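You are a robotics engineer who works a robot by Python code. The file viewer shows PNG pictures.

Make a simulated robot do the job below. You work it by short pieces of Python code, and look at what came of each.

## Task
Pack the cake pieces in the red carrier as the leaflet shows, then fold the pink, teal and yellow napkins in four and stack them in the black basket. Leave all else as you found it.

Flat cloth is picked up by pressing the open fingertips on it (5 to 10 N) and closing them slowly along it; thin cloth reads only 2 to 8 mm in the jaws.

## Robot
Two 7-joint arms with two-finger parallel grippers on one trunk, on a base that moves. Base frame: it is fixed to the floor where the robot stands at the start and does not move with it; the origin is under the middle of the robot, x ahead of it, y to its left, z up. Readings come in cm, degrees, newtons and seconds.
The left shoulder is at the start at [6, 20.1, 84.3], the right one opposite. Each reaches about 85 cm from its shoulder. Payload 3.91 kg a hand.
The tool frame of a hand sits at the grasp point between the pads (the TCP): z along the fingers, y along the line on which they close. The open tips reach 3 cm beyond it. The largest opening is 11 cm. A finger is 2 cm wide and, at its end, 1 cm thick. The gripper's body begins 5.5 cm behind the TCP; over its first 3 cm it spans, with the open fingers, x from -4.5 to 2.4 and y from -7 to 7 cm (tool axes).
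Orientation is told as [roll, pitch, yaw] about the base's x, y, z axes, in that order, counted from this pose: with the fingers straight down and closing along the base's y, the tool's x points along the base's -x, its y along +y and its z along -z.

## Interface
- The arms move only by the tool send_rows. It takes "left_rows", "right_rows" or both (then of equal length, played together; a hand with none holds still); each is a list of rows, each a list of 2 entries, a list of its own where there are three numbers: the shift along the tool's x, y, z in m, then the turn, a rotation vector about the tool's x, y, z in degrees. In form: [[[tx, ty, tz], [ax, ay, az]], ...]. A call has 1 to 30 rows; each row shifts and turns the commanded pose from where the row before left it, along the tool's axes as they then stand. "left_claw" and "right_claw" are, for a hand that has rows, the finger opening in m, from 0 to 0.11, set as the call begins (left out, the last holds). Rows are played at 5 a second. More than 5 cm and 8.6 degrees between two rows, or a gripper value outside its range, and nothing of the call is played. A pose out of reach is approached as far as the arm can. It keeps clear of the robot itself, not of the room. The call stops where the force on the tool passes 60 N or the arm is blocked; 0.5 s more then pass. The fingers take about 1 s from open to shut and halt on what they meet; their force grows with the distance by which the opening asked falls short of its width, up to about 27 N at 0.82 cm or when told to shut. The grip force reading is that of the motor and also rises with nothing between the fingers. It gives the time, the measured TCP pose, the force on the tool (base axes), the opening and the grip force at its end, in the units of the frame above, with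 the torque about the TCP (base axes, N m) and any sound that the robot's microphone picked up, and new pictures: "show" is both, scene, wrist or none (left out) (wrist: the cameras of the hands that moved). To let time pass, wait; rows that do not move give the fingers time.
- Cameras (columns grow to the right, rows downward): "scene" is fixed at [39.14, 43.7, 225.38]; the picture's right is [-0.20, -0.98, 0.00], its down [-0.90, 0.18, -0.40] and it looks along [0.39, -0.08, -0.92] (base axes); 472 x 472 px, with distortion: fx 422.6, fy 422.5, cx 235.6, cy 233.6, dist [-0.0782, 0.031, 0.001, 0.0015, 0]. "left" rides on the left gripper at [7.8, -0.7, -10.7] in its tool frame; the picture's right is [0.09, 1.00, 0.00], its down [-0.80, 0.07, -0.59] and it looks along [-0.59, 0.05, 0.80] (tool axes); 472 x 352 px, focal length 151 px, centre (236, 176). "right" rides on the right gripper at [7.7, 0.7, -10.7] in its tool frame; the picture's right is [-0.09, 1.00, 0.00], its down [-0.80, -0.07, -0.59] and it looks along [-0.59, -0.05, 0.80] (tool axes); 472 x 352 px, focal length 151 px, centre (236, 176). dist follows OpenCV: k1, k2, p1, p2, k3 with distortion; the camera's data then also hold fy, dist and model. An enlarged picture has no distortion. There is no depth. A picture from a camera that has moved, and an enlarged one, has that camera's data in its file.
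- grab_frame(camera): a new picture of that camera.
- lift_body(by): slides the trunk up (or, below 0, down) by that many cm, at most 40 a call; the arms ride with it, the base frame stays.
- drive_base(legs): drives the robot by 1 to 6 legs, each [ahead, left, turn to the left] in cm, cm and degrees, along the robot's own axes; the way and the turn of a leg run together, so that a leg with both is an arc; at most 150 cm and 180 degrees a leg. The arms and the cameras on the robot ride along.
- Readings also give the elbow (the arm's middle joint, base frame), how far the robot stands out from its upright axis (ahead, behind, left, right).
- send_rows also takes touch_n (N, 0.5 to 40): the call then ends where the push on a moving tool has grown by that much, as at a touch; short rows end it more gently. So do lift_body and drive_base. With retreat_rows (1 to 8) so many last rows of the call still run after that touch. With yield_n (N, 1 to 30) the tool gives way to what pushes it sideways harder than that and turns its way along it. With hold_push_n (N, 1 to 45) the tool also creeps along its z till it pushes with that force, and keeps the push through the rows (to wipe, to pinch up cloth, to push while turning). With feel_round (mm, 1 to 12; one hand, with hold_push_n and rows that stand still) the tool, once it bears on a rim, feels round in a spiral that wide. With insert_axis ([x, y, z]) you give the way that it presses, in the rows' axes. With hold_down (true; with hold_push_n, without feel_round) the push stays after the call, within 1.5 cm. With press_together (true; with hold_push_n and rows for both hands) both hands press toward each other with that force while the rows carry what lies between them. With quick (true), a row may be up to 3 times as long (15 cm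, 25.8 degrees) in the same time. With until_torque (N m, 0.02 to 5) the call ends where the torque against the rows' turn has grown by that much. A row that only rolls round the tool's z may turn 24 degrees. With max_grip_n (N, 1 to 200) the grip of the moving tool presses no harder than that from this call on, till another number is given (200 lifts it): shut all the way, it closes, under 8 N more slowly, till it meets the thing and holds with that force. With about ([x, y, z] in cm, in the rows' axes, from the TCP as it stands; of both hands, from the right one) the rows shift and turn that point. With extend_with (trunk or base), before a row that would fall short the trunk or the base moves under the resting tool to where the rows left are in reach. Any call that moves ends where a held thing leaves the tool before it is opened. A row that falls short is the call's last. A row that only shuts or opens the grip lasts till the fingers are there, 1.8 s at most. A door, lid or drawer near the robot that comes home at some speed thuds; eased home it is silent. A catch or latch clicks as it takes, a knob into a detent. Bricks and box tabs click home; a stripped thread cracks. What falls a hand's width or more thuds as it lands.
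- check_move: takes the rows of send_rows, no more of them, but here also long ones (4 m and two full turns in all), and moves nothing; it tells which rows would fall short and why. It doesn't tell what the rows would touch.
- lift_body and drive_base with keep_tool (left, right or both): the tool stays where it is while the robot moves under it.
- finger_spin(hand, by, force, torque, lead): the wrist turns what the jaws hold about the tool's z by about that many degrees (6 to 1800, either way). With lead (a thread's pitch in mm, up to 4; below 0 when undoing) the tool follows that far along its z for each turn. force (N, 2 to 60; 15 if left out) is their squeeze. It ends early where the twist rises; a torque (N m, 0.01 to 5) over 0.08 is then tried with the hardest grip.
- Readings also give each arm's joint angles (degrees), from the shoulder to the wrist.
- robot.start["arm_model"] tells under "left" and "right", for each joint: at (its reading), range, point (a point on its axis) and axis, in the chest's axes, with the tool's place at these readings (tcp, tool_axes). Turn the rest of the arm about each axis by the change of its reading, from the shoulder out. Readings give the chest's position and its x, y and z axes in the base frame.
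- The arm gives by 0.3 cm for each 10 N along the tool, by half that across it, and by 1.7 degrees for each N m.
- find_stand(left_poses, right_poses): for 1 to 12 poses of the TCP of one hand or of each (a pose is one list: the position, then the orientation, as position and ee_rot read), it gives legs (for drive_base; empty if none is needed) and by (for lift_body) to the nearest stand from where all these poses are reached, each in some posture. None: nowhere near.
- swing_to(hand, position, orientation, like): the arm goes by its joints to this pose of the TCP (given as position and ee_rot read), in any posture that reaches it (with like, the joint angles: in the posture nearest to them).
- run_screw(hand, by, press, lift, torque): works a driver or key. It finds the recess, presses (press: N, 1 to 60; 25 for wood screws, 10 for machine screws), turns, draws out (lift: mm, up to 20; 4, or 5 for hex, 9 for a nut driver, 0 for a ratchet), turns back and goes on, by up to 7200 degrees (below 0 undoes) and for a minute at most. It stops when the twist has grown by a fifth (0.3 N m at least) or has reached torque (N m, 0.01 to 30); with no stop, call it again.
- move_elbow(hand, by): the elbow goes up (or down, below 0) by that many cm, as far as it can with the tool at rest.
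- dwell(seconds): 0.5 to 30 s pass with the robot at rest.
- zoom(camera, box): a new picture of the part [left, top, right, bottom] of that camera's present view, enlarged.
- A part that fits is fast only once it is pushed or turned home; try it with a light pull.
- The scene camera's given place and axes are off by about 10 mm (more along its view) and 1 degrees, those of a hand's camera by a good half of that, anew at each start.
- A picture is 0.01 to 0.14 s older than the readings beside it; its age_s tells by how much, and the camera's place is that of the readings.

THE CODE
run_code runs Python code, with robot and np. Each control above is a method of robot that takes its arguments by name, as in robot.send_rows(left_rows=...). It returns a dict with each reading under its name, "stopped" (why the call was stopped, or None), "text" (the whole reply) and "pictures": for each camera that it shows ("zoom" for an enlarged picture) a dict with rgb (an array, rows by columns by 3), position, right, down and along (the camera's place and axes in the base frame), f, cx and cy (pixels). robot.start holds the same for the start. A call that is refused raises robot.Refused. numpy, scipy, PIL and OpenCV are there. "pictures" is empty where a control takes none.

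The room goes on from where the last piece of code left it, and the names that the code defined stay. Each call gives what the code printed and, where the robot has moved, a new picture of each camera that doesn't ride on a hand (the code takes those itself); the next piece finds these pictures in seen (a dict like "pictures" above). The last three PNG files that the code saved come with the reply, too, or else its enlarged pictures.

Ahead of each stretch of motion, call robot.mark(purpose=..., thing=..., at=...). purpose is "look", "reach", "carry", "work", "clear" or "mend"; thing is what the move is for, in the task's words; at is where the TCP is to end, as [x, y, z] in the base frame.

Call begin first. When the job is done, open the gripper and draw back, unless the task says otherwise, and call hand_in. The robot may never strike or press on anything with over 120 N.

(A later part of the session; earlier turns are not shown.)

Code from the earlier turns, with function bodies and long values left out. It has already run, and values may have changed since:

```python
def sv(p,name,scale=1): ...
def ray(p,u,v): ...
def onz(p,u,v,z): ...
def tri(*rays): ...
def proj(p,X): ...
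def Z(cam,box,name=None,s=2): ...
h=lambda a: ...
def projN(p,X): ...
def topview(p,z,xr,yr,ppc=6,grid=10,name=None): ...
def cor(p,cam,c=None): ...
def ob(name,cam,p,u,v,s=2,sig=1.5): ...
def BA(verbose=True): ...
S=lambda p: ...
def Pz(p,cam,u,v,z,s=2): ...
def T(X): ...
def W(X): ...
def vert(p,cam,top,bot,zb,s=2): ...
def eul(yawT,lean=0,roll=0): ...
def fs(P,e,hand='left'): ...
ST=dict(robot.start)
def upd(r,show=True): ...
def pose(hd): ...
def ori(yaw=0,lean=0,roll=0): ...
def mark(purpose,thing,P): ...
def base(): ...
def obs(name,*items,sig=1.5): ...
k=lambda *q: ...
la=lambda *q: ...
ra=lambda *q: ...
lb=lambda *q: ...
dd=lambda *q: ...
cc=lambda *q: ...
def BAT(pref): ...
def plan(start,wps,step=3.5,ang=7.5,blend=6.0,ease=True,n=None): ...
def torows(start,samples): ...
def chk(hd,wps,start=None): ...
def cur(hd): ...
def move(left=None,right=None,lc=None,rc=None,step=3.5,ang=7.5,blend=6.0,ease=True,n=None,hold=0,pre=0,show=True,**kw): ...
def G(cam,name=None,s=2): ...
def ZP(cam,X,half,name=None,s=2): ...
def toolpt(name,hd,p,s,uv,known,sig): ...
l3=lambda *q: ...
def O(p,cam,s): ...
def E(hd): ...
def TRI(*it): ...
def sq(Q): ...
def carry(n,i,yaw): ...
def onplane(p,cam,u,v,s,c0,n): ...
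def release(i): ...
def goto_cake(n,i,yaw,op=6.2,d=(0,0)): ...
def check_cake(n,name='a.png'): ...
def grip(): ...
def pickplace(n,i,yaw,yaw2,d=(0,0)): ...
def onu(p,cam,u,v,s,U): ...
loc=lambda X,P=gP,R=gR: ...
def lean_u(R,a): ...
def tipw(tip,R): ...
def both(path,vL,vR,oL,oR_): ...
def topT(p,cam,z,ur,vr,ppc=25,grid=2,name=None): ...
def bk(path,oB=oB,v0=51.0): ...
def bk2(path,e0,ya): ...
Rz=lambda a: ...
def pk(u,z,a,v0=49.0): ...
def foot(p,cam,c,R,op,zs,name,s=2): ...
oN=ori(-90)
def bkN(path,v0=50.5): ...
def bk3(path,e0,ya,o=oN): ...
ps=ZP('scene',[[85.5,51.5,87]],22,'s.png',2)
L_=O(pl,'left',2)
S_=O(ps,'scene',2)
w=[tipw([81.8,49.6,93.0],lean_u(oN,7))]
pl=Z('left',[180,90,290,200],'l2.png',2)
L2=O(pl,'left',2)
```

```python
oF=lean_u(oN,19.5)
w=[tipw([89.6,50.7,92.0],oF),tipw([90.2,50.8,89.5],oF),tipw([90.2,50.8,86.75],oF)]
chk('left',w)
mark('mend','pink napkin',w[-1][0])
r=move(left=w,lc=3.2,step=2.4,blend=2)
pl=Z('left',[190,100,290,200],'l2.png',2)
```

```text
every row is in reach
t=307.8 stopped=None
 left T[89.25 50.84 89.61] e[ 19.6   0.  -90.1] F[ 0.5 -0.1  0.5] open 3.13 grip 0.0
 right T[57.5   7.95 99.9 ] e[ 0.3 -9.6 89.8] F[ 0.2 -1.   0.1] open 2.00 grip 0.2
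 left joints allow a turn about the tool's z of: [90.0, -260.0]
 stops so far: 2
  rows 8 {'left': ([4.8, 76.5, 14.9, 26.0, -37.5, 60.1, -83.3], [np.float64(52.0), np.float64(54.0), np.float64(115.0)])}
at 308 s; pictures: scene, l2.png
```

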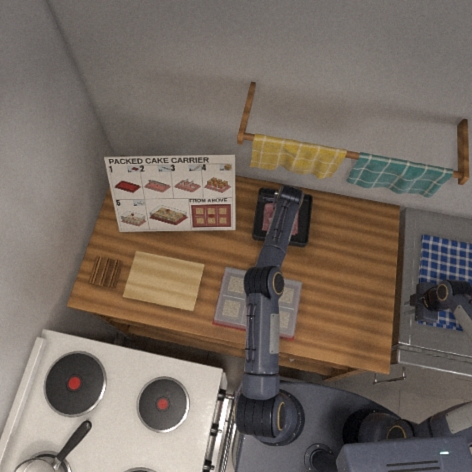

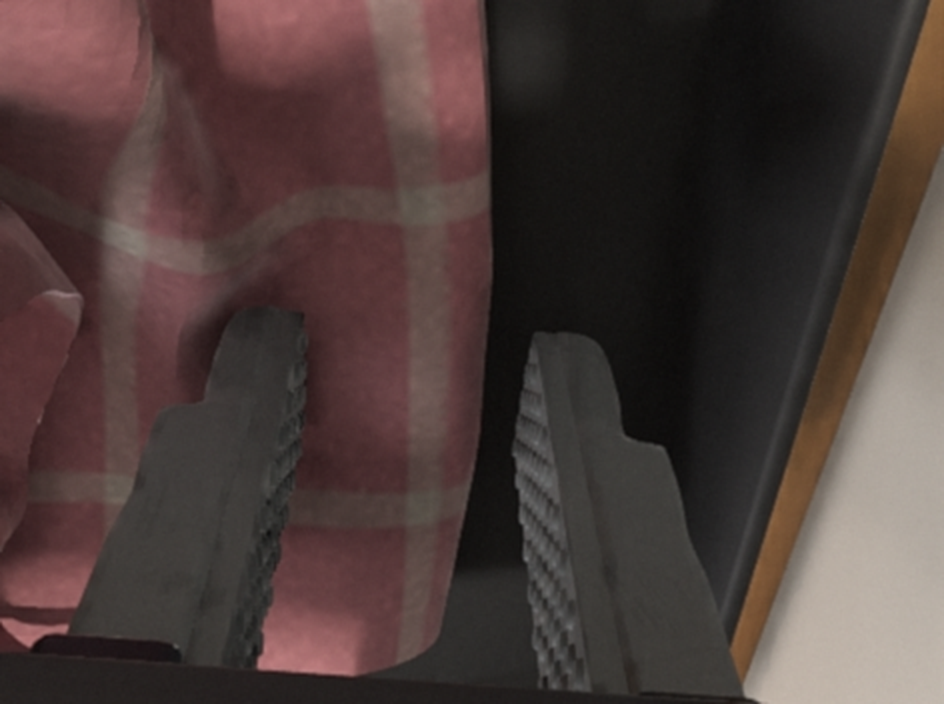

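```python
r=move(left=[tipw([89.9,50.8,86.5],oF)],n=3,lc=1.9,ease=False,max_grip_n=8)
Z('left',[190,100,290,200],'l.png',2)
```

```text
t=309.2 stopped=None
 left T[88.99 50.81 89.31] e[ 19.4   0.  -90.1] F[ 0.2 -0.1  0.5] open 1.93 grip 0.0
 right T[57.5   7.95 99.89] e[ 0.3 -9.6 89.8] F[ 0.2 -1.   0.2] open 2.00 grip 0.1
 left joints allow a turn about the tool's z of: [90.0, -260.0]
 stops so far: 2
  rows 3 {'left': ([5.0, 76.1, 14.7, 27.3, -37.6, 59.5, -82.8], [np.float64(52.0), np.float64(54.0), np.float64(115.0)])}
at 309 s; pictures: scene, l.png
```

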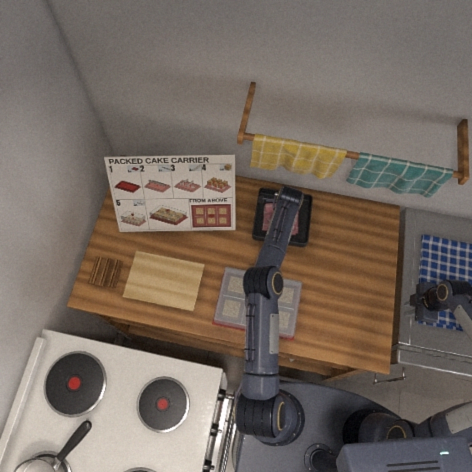

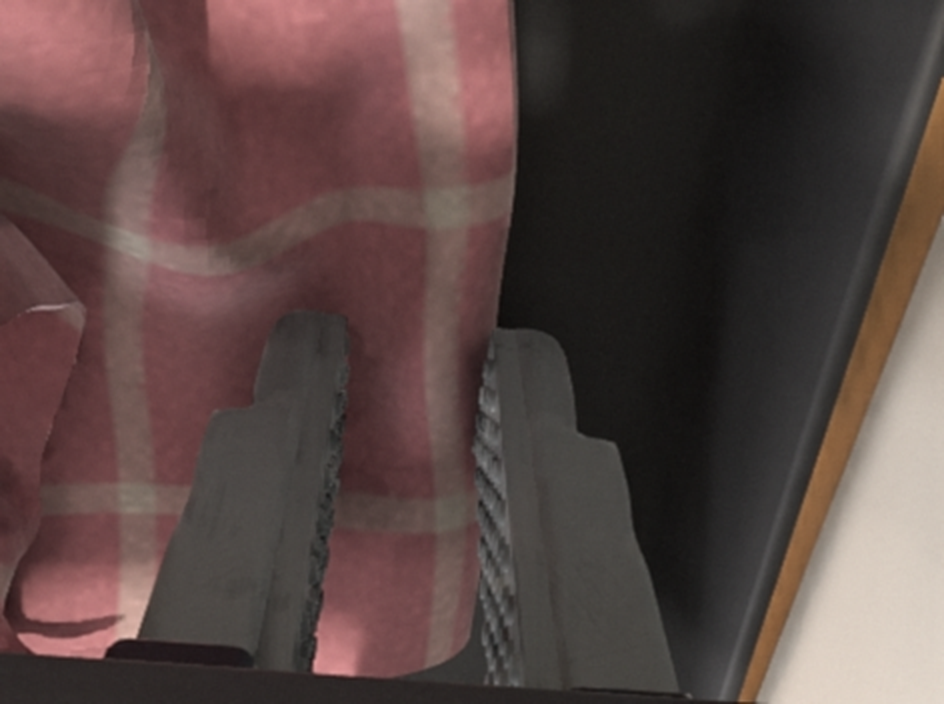

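```python
r=move(left=[tipw([89.3,50.8,86.28],oF)],n=4,lc=0,ease=False,max_grip_n=9,hold=3)
Z('left',[190,100,290,200],'l.png',2)
```

```text
t=311.2 stopped=None
 left T[88.36 50.73 89.13] e[ 19.5   0.1 -90.1] F[0.2 0.2 0.9] open 0.29 grip 9.7
 right T[57.5   7.95 99.89] e[ 0.3 -9.6 89.9] F[ 0.3 -1.   0.3] open 2.00 grip 0.1
 left_mean force: [0.3, 0.05, 1.19]
 right_mean force: [-0.16, -0.99, 0.26]
 left joints allow a turn about the tool's z of: [90.0, -260.0]
 stops so far: 2
  rows 7 {'left': ([5.4, 74.2, 14.2, 31.8, -37.9, 57.2, -81.1], [np.float64(51.0), np.float64(55.0), np.float64(116.0)])}
at 311 s; pictures: scene, l.png
```

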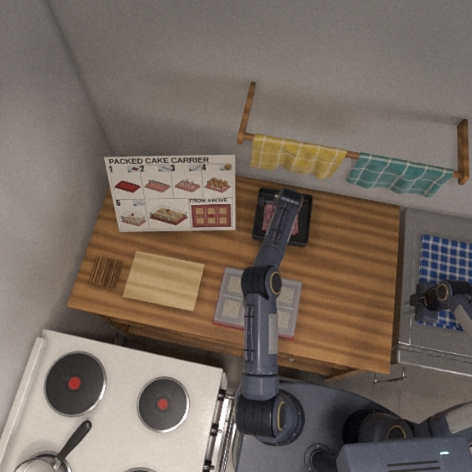

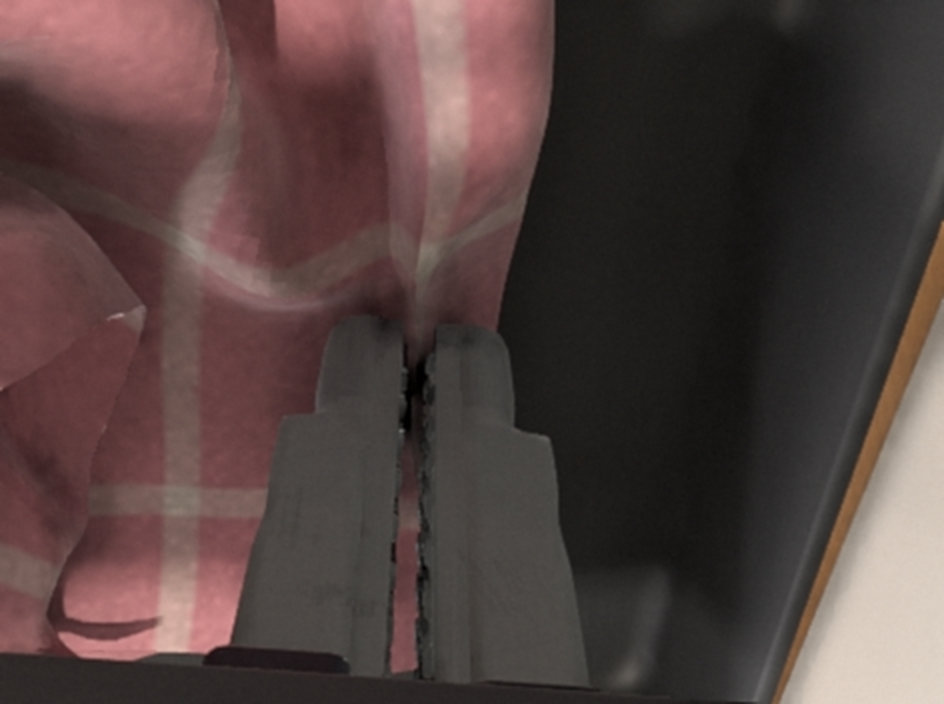

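```python
w=[tipw([88.3,50.8,90.5],lean_u(oN,21)),tipw([84.5,50.8,97],lean_u(oN,21)),tipw([82.5,50.8,101],lean_u(oN,22))]
chk('left',w)
mark('mend','pink napkin',w[-1][0])
r=move(left=w,step=2.0)
pl=Z('left',[160,50,320,200],'l2.png',2)
ps=ZP('scene',[[84,51,92]],45,'s.png',2)
```

```text
every row is in reach
t=313.8 stopped=None
 left T[ 81.39  50.77 103.8 ] e[ 22.    0.1 -90. ] F[0.2 0.1 0.4] open 0.29 grip 9.3
 right T[57.5   7.96 99.9 ] e[ 0.3 -9.6 89.8] F[ 0.4 -0.9  0.3] open 2.00 grip 0.1
 left joints allow a turn about the tool's z of: [100.0, -280.0]
 stops so far: 2
  rows 11 {'left': ([4.4, 47.8, 15.8, 58.8, -38.8, 57.7, -73.0], [np.float64(44.0), np.float64(58.0), np.float64(129.0)])}
at 314 s; pictures: scene, l2.png, s.png
```

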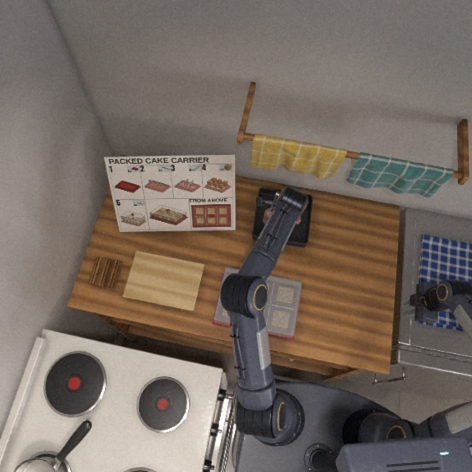

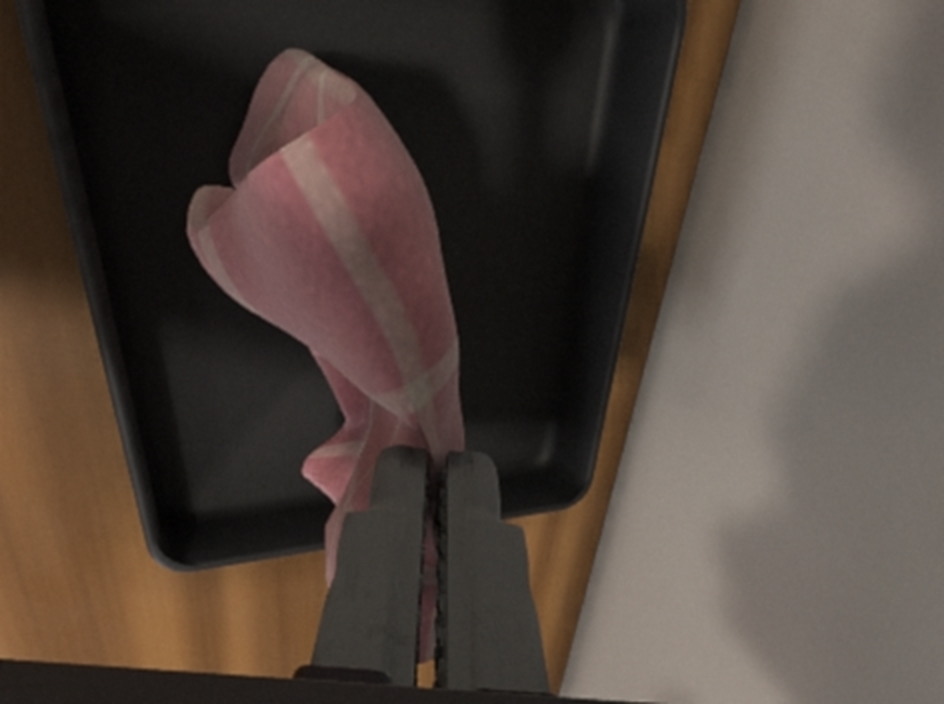

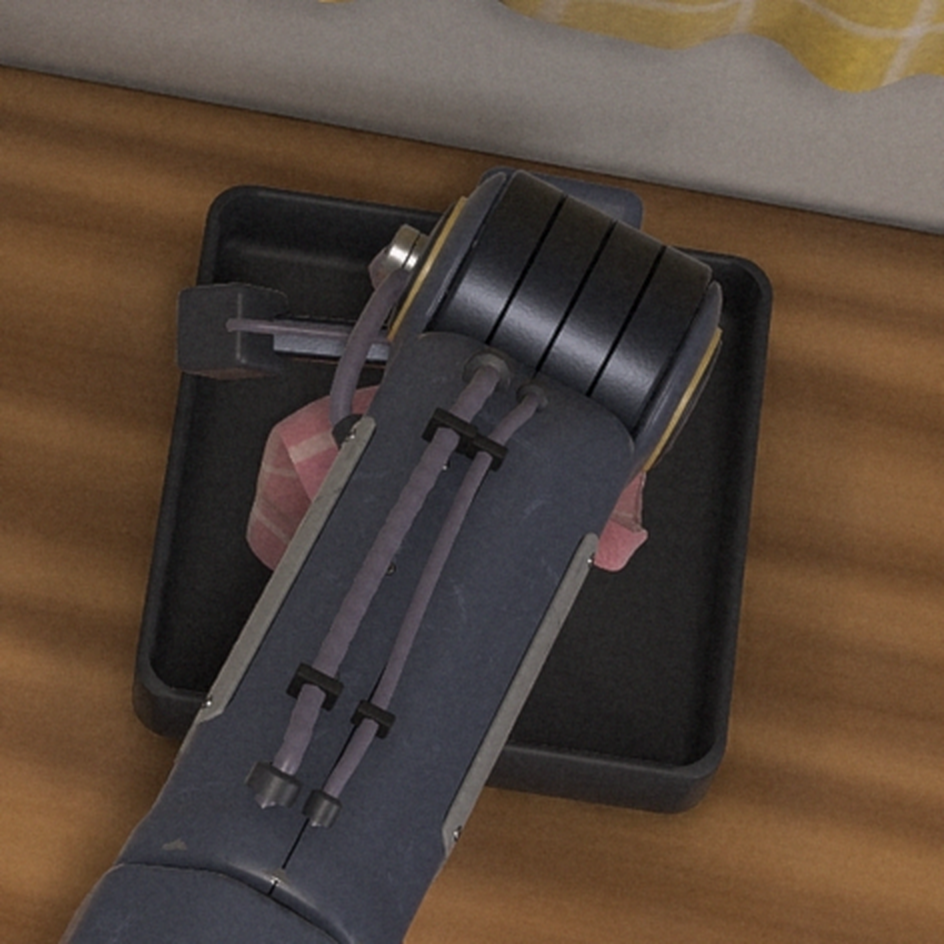

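```python
Z('left',[185,55,255,125],'l.png',2)
Z('left',[195,115,245,185],'l2.png',2)
Z('scene',[284,203,308,227],'s.png',2)
```

```text
at 314 s; pictures: l.png, l2.png, s.png
```

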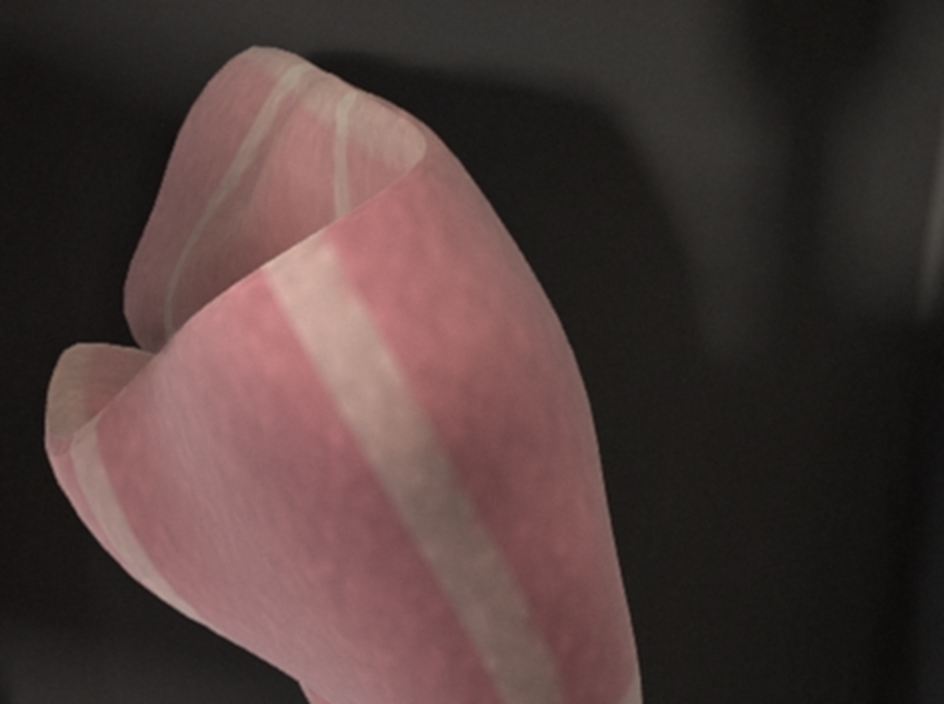

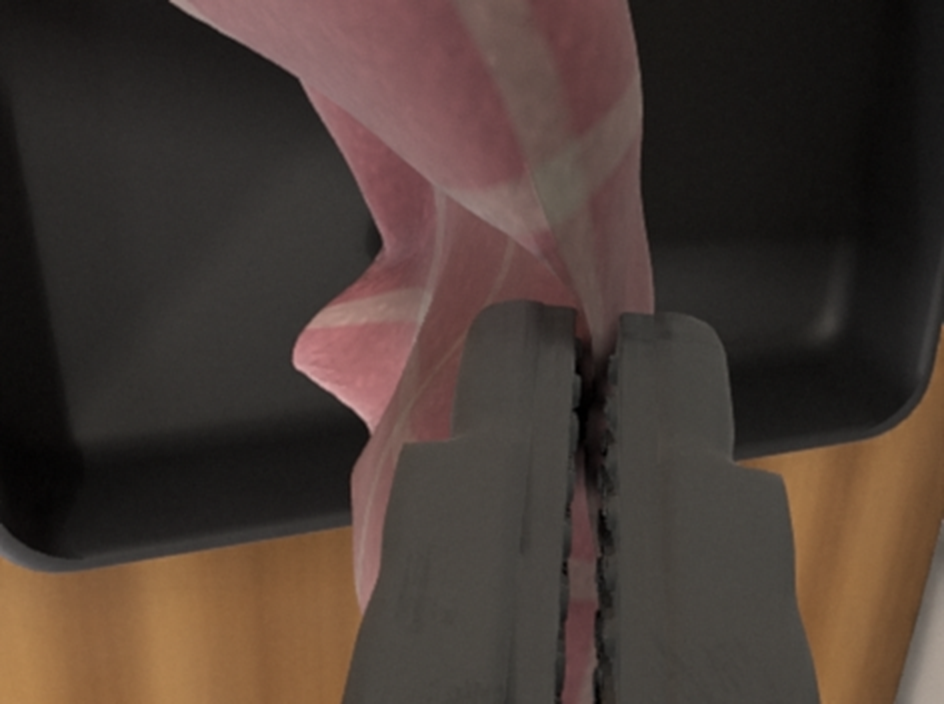

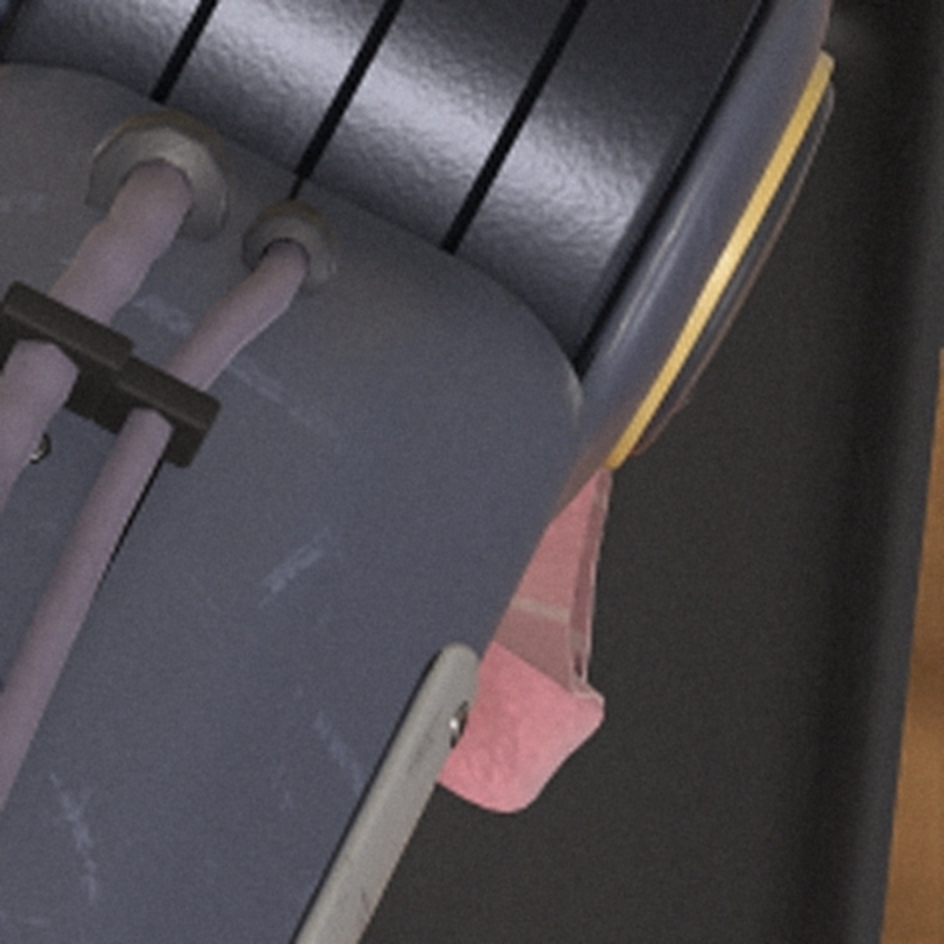

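```python
L3=O(pl,'left',2);S3=O(ps,'scene',2)
for nm,a,b in [('foot a',(303,468),(613,570)),('foot b',(303,468),(648,535)),('foot c',(335,503),(648,535)),('stripe L',(297,147),(300,447)),('low L',(293,48),(247,535)),('low L2',(232,175),(275,568))]:
    print(nm,TRI(L3(*a),S3(*b)))
for z in (86,88,90,92): print(z,np.round(T(Pz(pl,'left',303,468,z)),1),np.round(T(Pz(ps,'scene',613,570,z)),1),np.round(T(Pz(ps,'scene',648,535,z)),1))
```

```text
foot a (array([82.02, 45.95, 90.76]), array([0.29, 0.29]))
foot b (array([82.73, 45.4 , 90.78]), array([1.1, 1.1]))
foot c (array([82.93, 45.06, 91.94]), array([0.31, 0.31]))
stripe L (array([ 79.74,  56.94, 100.91]), array([0.12, 0.12]))
low L (array([82.55, 58.22, 87.56]), array([0.07, 0.07]))
low L2 (array([79.45, 56.28, 92.98]), array([0.74, 0.74]))
86 [82.8 43.6 86. ] [84.5 45.5 86. ] [86.1 44.5 86. ]
88 [82.4 44.7 88. ] [83.6 45.6 88. ] [85.1 44.6 88. ]
90 [81.9 45.7 90. ] [82.7 45.8 90. ] [84.2 44.8 90. ]
92 [81.5 46.8 92. ] [81.7 45.9 92. ] [83.2 44.9 92. ]
at 314 s; pictures: none, as the robot has not moved
```

```python
w=bk3([(0.3,0,99.3,22),(0.6,0,97.4,22),(4.2,0,96.4,23),(8.0,0,93.8,23),(10.6,0,90.3,22),(11.3,0,87.2,21)],(79.3,50.1),2)
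chk('left',w)
mark('carry','pink napkin',w[-1][0])
r=move(left=w,step=1.6,blend=1.5)
pl=Z('left',[130,40,320,205],'l2.png',2)
ps=ZP('scene',[[84,51,90]],45,'s.png',2)
```

```text
every row is in reach
t=318.0 stopped=None
 left T[89.57 50.48 89.99] e[ 21.1  -0.2 -88.2] F[0.3 0.  0.5] open 0.29 grip 9.4
 right T[57.5   7.95 99.9 ] e[ 0.3 -9.6 89.8] F[ 0.3 -0.9  0.3] open 2.00 grip 0.2
 left joints allow a turn about the tool's z of: [90.0, -260.0]
 stops so far: 2
  rows 16 {'left': ([4.4, 75.8, 14.7, 27.5, -38.4, 58.2, -80.0], [np.float64(51.0), np.float64(54.0), np.float64(115.0)])}
at 318 s; pictures: scene, l2.png, s.png
```

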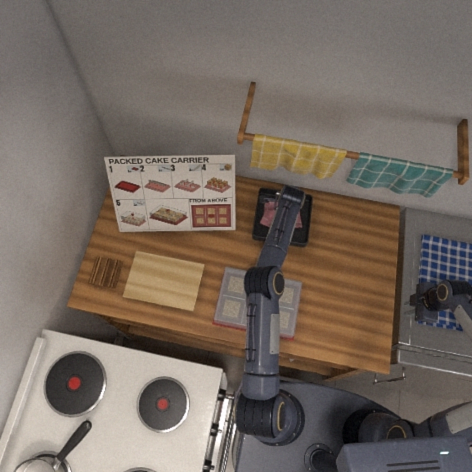

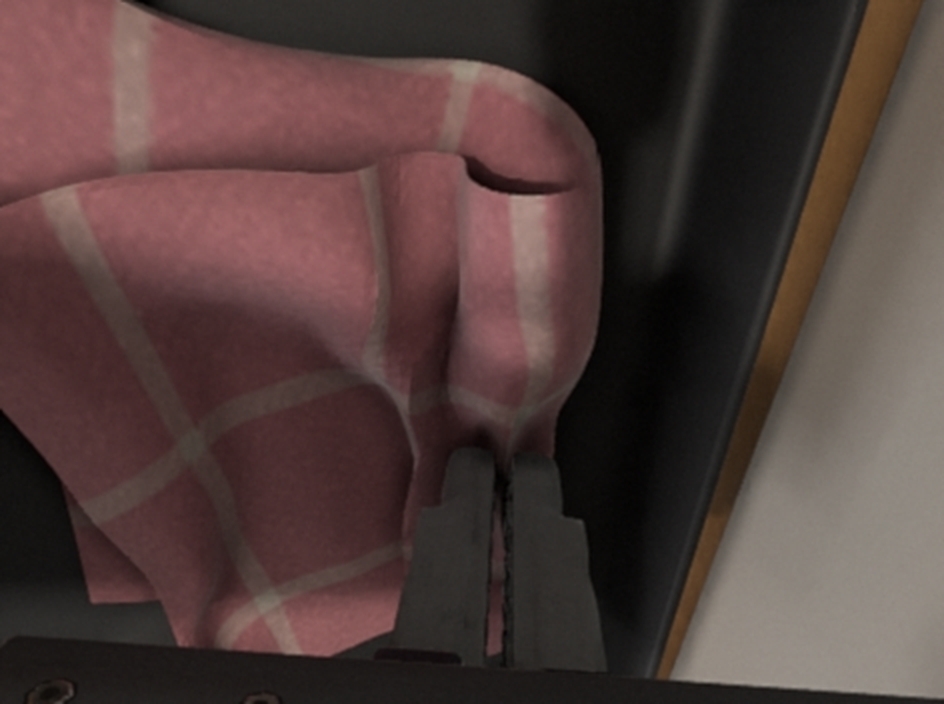

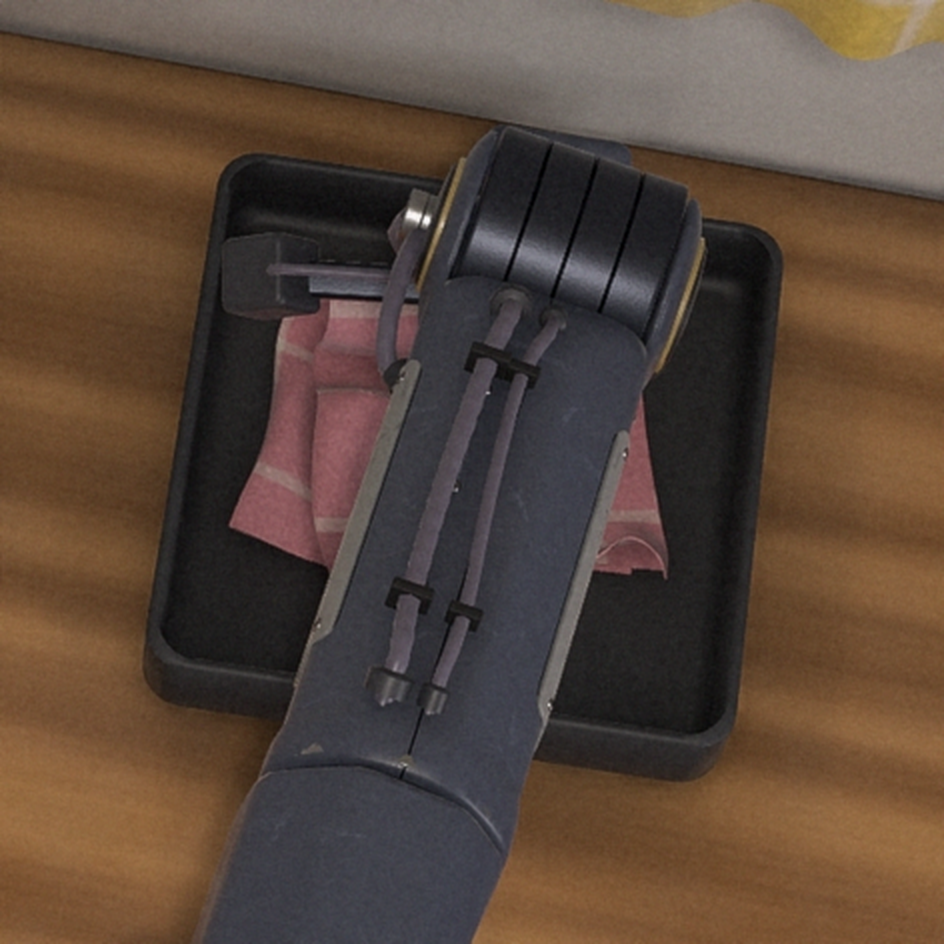

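```python
pf=G('left','l.png',2)
pz=Z('left',[70,10,270,200],'l2.png',2)
im=topT(pf,'left',86.0,(74,97),(40,62),ppc=36,grid=1,name='t.png')
```

```text
at 318 s; pictures: l.png, l2.png, t.png
```

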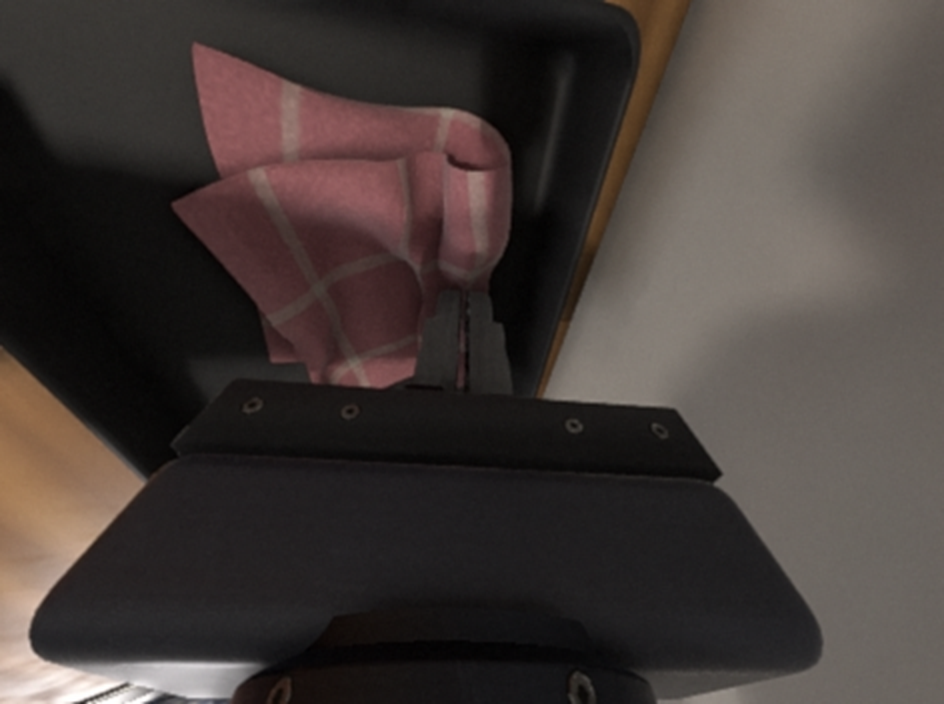

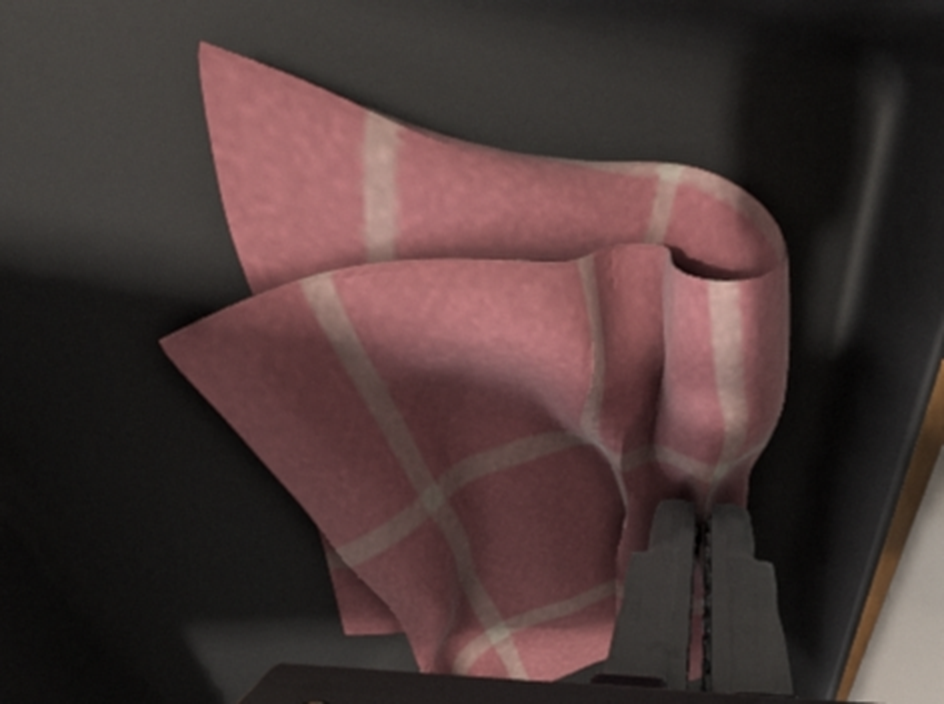

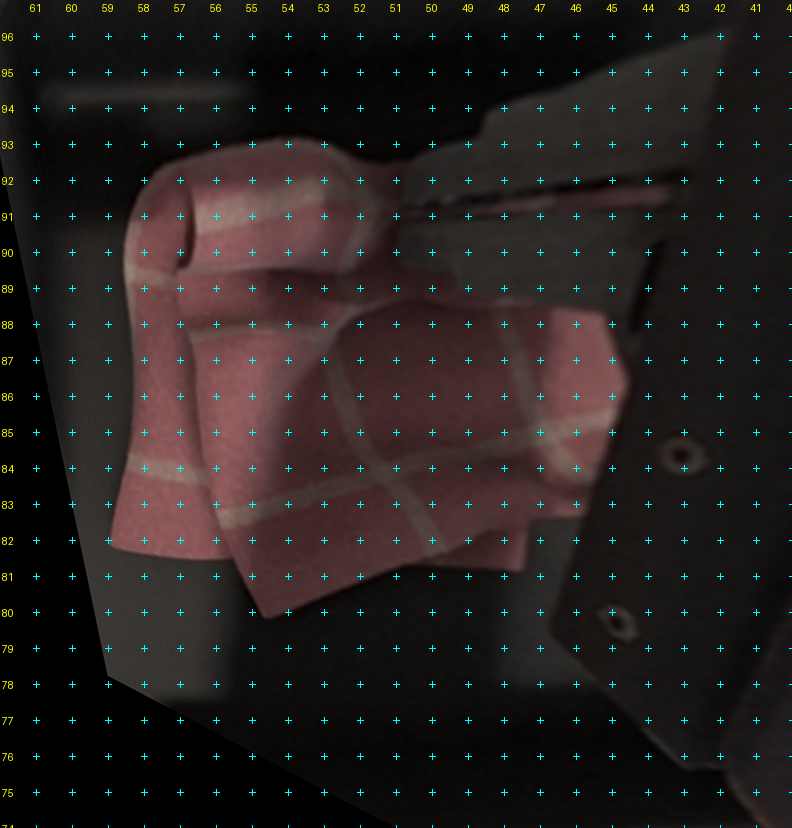

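```python
w=[tipw([90.0,50.5,90.5],lean_u(oN,22)),tipw([86.5,50.7,94],lean_u(ori(-75),20)),tipw([81,51.5,94.5],lean_u(ori(-20),12))]
chk('left',w)
mark('clear','pink napkin',w[-1][0])
r=move(left=w,lc=2.4,pre=3,step=2.6,blend=2)
pl=Z('left',[150,60,330,200],'l2.png',2)
ps=ZP('scene',[[85,51,88]],35,'s.png',2)
```

```text
every row is in reach
t=322.0 stopped=None
 left T[80.42 51.45 97.42] e[  4.4 -11.2 -20.4] F[0.5 0.1 0.2] open 2.39 grip 0.1
 right T[57.5   7.95 99.89] e[ 0.3 -9.6 89.8] F[ 0.6 -0.9 -0.2] open 2.00 grip 0.1
 left joints allow a turn about the tool's z of: [170.0, -210.0]
 stops so far: 2
  rows 16 {'left': ([1.7, 54.5, 5.4, 54.2, -28.0, 61.6, -9.5], [np.float64(46.0), np.float64(56.0), np.float64(126.0)])}
at 322 s; pictures: scene, l2.png, s.png
```

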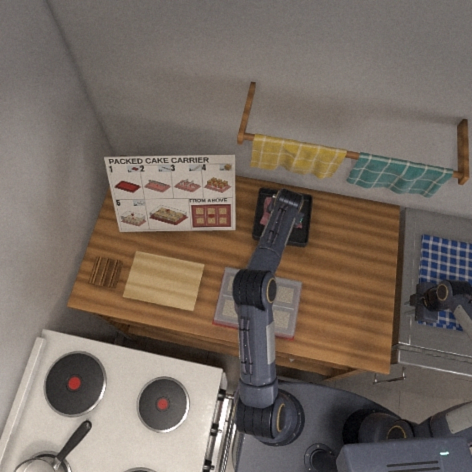

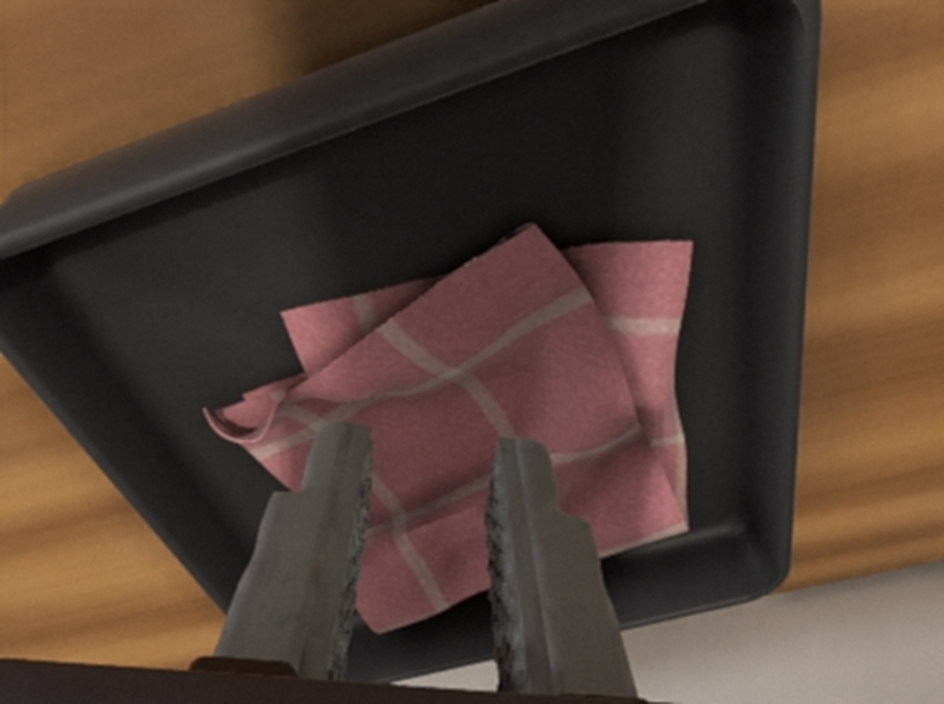

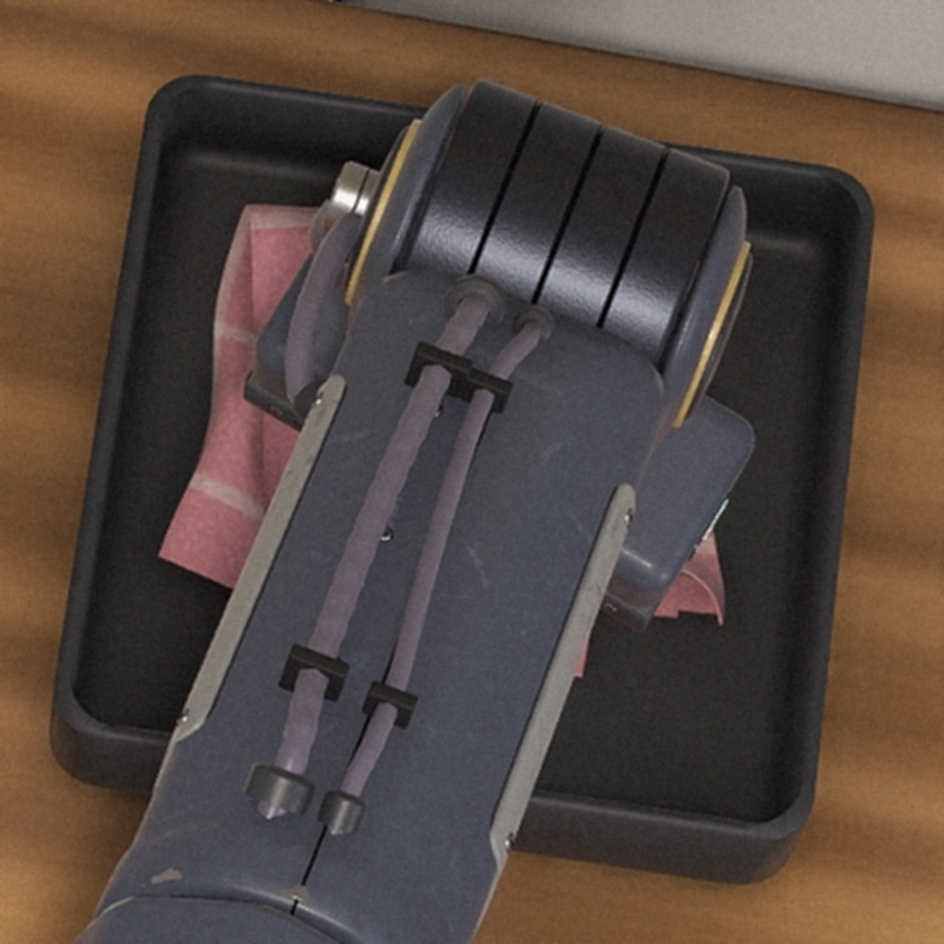

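```python
im=topT(pl,'left',85.9,(76,97),(40,62),ppc=40,grid=1,name='t.png')
Z('left',[180,120,230,160],'l.png',2)
L4=O(pl,'left',2);S4=O(ps,'scene',2)
print('top R corner',TRI(L4(205,408),S4(723,624)))
print('low L corner',TRI(L4(692,241),S4(160,556)))
print('low R corner',TRI(L4(281,311),S4(583,677)))
print('fold L',TRI(L4(688,528),S4(246,207)))
print('stripe L',TRI(L4(682,440),S4(214,328)))
```

```text
top R corner (array([83.2 , 43.82, 86.24]), array([0.06, 0.06]))
low L corner (array([81.92, 58.99, 86.47]), array([0.03, 0.03]))
low R corner (array([81.19, 47.22, 85.53]), array([0.02, 0.02]))
fold L (array([92.42, 58.54, 87.21]), array([0.04, 0.04]))
stripe L (array([89.25, 58.74, 85.95]), array([0.01, 0.01]))
at 322 s; pictures: t.png, l.png
```

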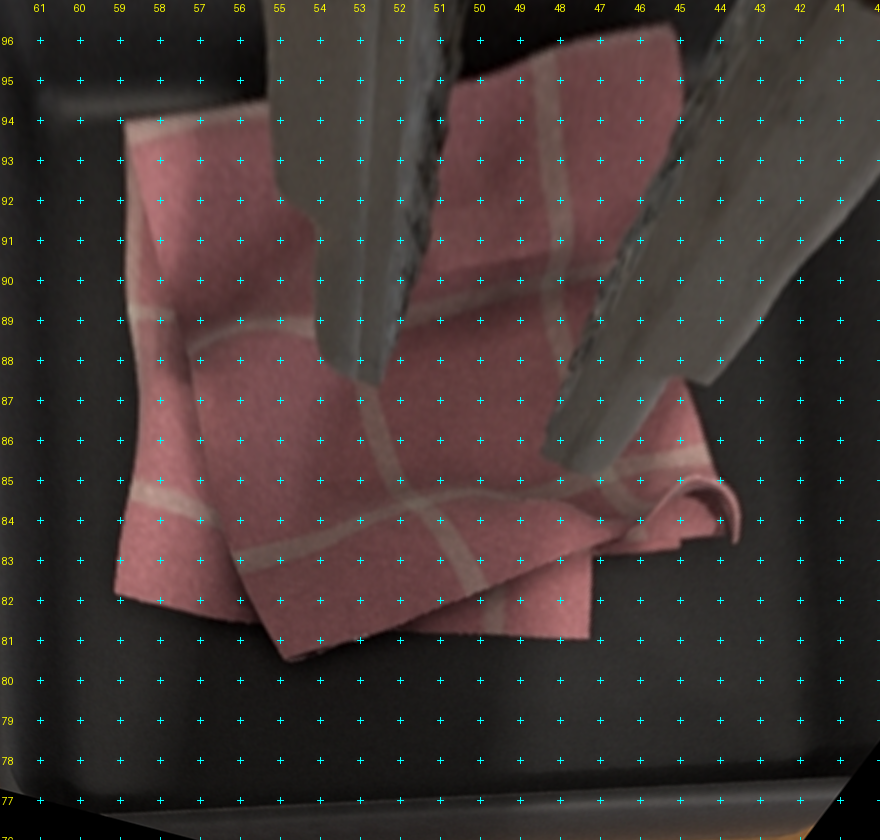

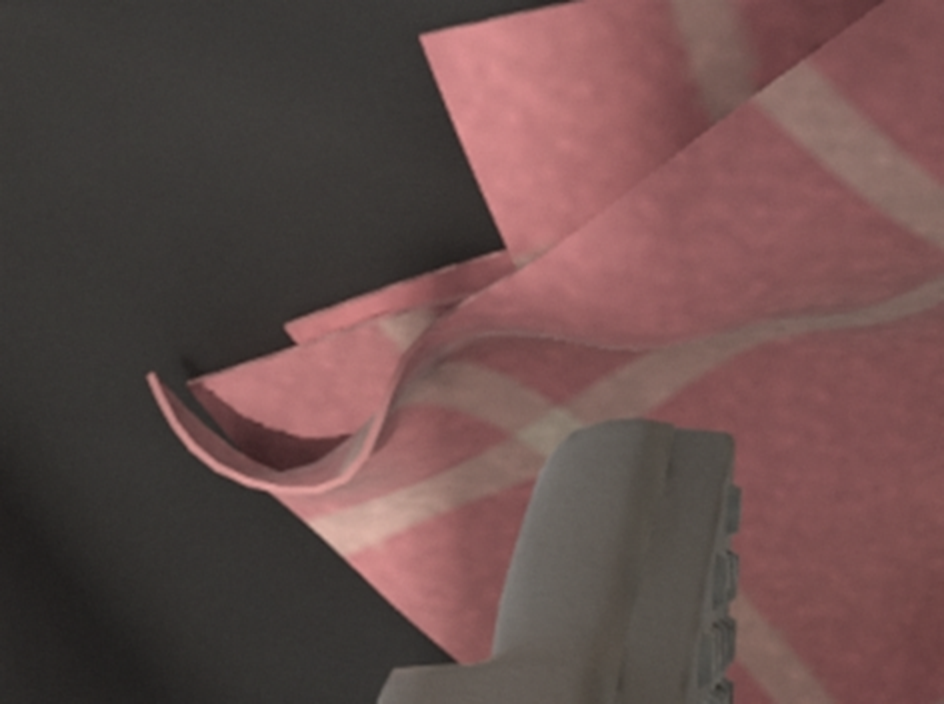

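```python
oS=ori(-15,0,2.0)
w=[tipw([81.9,50.7,89.5],oS),tipw([81.9,50.7,86.3],oS)]
chk('left',w)
mark('mend','pink napkin',w[-1][0])
r=move(left=w,lc=4.4,step=2.5,blend=2,max_grip_n=25)
r=move(left=[],n=3,hold_push_n=5)
print(ST['left_wrist_torque'],ST['left_contact_force'])
pl=Z('left',[170,90,310,200],'l2.png',2)
```

```text
every row is in reach
t=323.6 stopped=None
 left T[81.92 50.59 89.32] e[  2.    0.  -15.2] F[ 0.2 -0.1  0.2] open 4.39 grip 0.0
 right T[57.5   7.95 99.9 ] e[ 0.3 -9.6 89.8] F[ 0.4 -0.8  0.2] open 2.00 grip 0.0
 left joints allow a turn about the tool's z of: [170.0, -190.0]
 stops so far: 2
  rows 6 {'left': ([1.4, 73.5, 3.5, 30.5, -26.2, 76.5, -9.2], [np.float64(51.0), np.float64(53.0), np.float64(117.0)])}
t=324.5 stopped=None
 left T[81.98 50.59 88.73] e[  2.    0.  -15.2] F[-0.1  0.2  1.2] open 4.39 grip 0.0
 right T[57.5   7.95 99.89] e[ 0.3 -9.6 89.8] F[ 0.1 -0.8  0.2] open 2.00 grip 0.0
 left_mean force: [0.26, -0.11, 0.46]
 right_mean force: [-0.08, -0.86, 0.21]
 left joints allow a turn about the tool's z of: [170.0, -190.0]
 stops so far: 2
  rows 3 {'left': ([1.6, 74.1, 3.5, 30.3, -26.2, 76.0, -9.2], [np.float64(51.0), np.float64(53.0), np.float64(117.0)])}
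[-0.02, 0.03, 0.0] [0.0, 0.2, 1.2]
at 325 s; pictures: scene, l2.png
```

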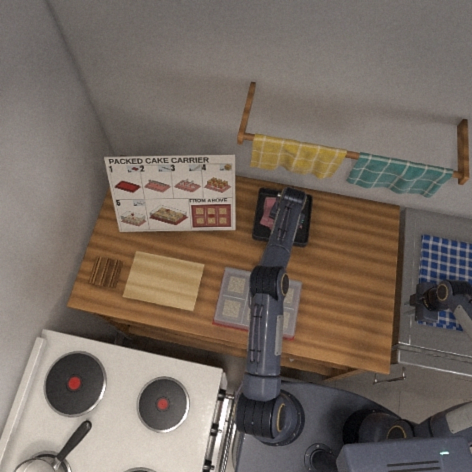

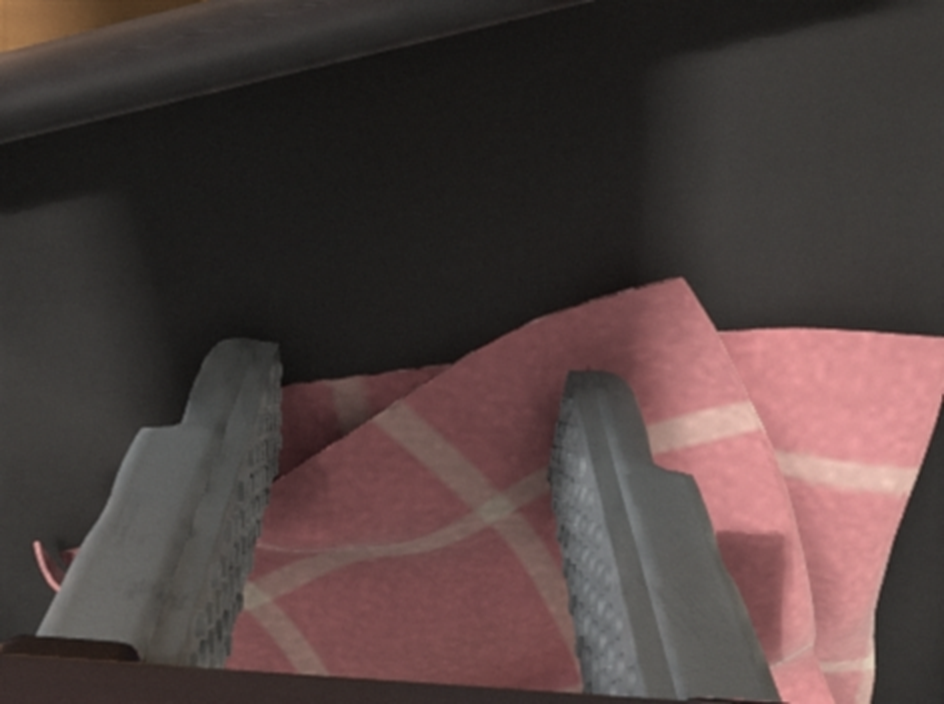

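```python
r=move(left=[],n=3,hold_push_n=5)
print(ST['left_wrist_torque'],ST['left_contact_force'], np.round(T(np.array(ST['left_wrist_torque'],float)),3))
```

```text
t=325.3 stopped=None
 left T[81.97 50.6  88.7 ] e[  2.   -0.2 -15.2] F[-0.9  0.5  6.5] open 4.39 grip 0.0
 right T[57.47  7.94 99.9 ] e[ 0.3 -9.6 89.8] F[ 0.3 -0.7  0.2] open 2.00 grip 0.1
 left_mean force: [0.2, -0.07, 3.2]
 right_mean force: [-0.07, -0.88, 0.19]
 left joints allow a turn about the tool's z of: [170.0, -190.0]
 stops so far: 2
  rows 3 {'left': ([1.7, 74.1, 3.5, 30.5, -26.1, 75.8, -9.2], [np.float64(51.0), np.float64(53.0), np.float64(117.0)])}
[-0.1, 0.13, -0.03] [-0.6, 0.8, 6.5] [-0.14  0.08 -0.03]
at 325 s; pictures: scene
```

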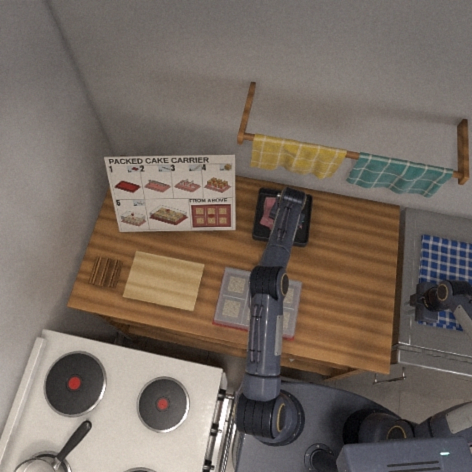

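```python
P,R=pose('left')
R2=ori(-15.2,0,0.7)
c=P+R.apply([0,-2.7,3]); P2=c-R2.apply([0,-2.7,3])
r=move(left=[(P2,R2)],n=2,hold=2,ease=False,hold_push_n=6)
print(ST['left_contact_force'], np.round(T(np.array(ST['left_wrist_torque'],float)),3))
```

```text
t=326.3 stopped=None
 left T[82.03 50.67 88.69] e[  1.1   0.  -15.1] F[-0.5 -0.3  7.5] open 4.37 grip 0.0
 right T[57.47  7.93 99.9 ] e[ 0.3 -9.6 89.8] F[ 0.3 -1.   0.1] open 2.00 grip 0.1
 left_mean force: [-0.71, 0.13, 6.13]
 right_mean force: [-0.09, -0.86, 0.17]
 left joints allow a turn about the tool's z of: [160.0, -190.0]
 stops so far: 2
  rows 4 {'left': ([2.1, 74.9, 3.9, 28.7, -25.6, 77.0, -10.0], [np.float64(51.0), np.float64(53.0), np.float64(116.0)])}
[-0.6, -0.1, 7.5] [0.14 0.01 0.01]
at 326 s; pictures: scene
```

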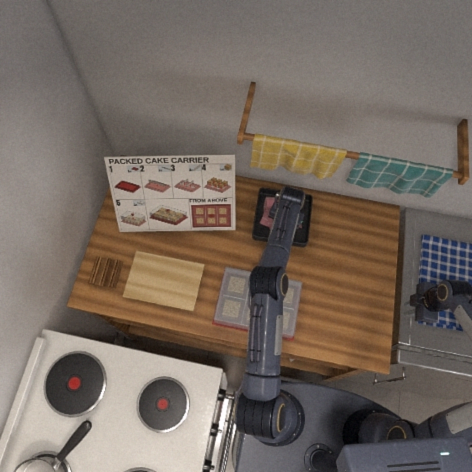

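```python
r=move(left=[],n=5,lc=7.2,hold_push_n=6)
print(ST['left_contact_force'], np.round(T(np.array(ST['left_wrist_torque'],float)),3))
pl=Z('left',[150,70,330,200],'l2.png',2)
```

```text
t=328.2 stopped=None
 left T[82.08 50.65 88.66] e[  1.2   0.2 -14.9] F[-0.5 -0.3  7.2] open 7.16 grip 0.0
 right T[57.48  7.92 99.9 ] e[ 0.3 -9.6 89.9] F[ 0.4 -0.8  0.2] open 2.00 grip 0.0
 left_mean force: [-0.4, -1.03, 5.68]
 right_mean force: [-0.07, -0.87, 0.17]
 left joints allow a turn about the tool's z of: [160.0, -190.0]
 stops so far: 2
  rows 5 {'left': ([2.0, 75.1, 3.8, 28.2, -25.6, 77.3, -9.9], [np.float64(51.0), np.float64(53.0), np.float64(116.0)])}
[-0.6, -0.1, 7.2] [ 0.18 -0.02  0.02]
at 328 s; pictures: scene, l2.png
```

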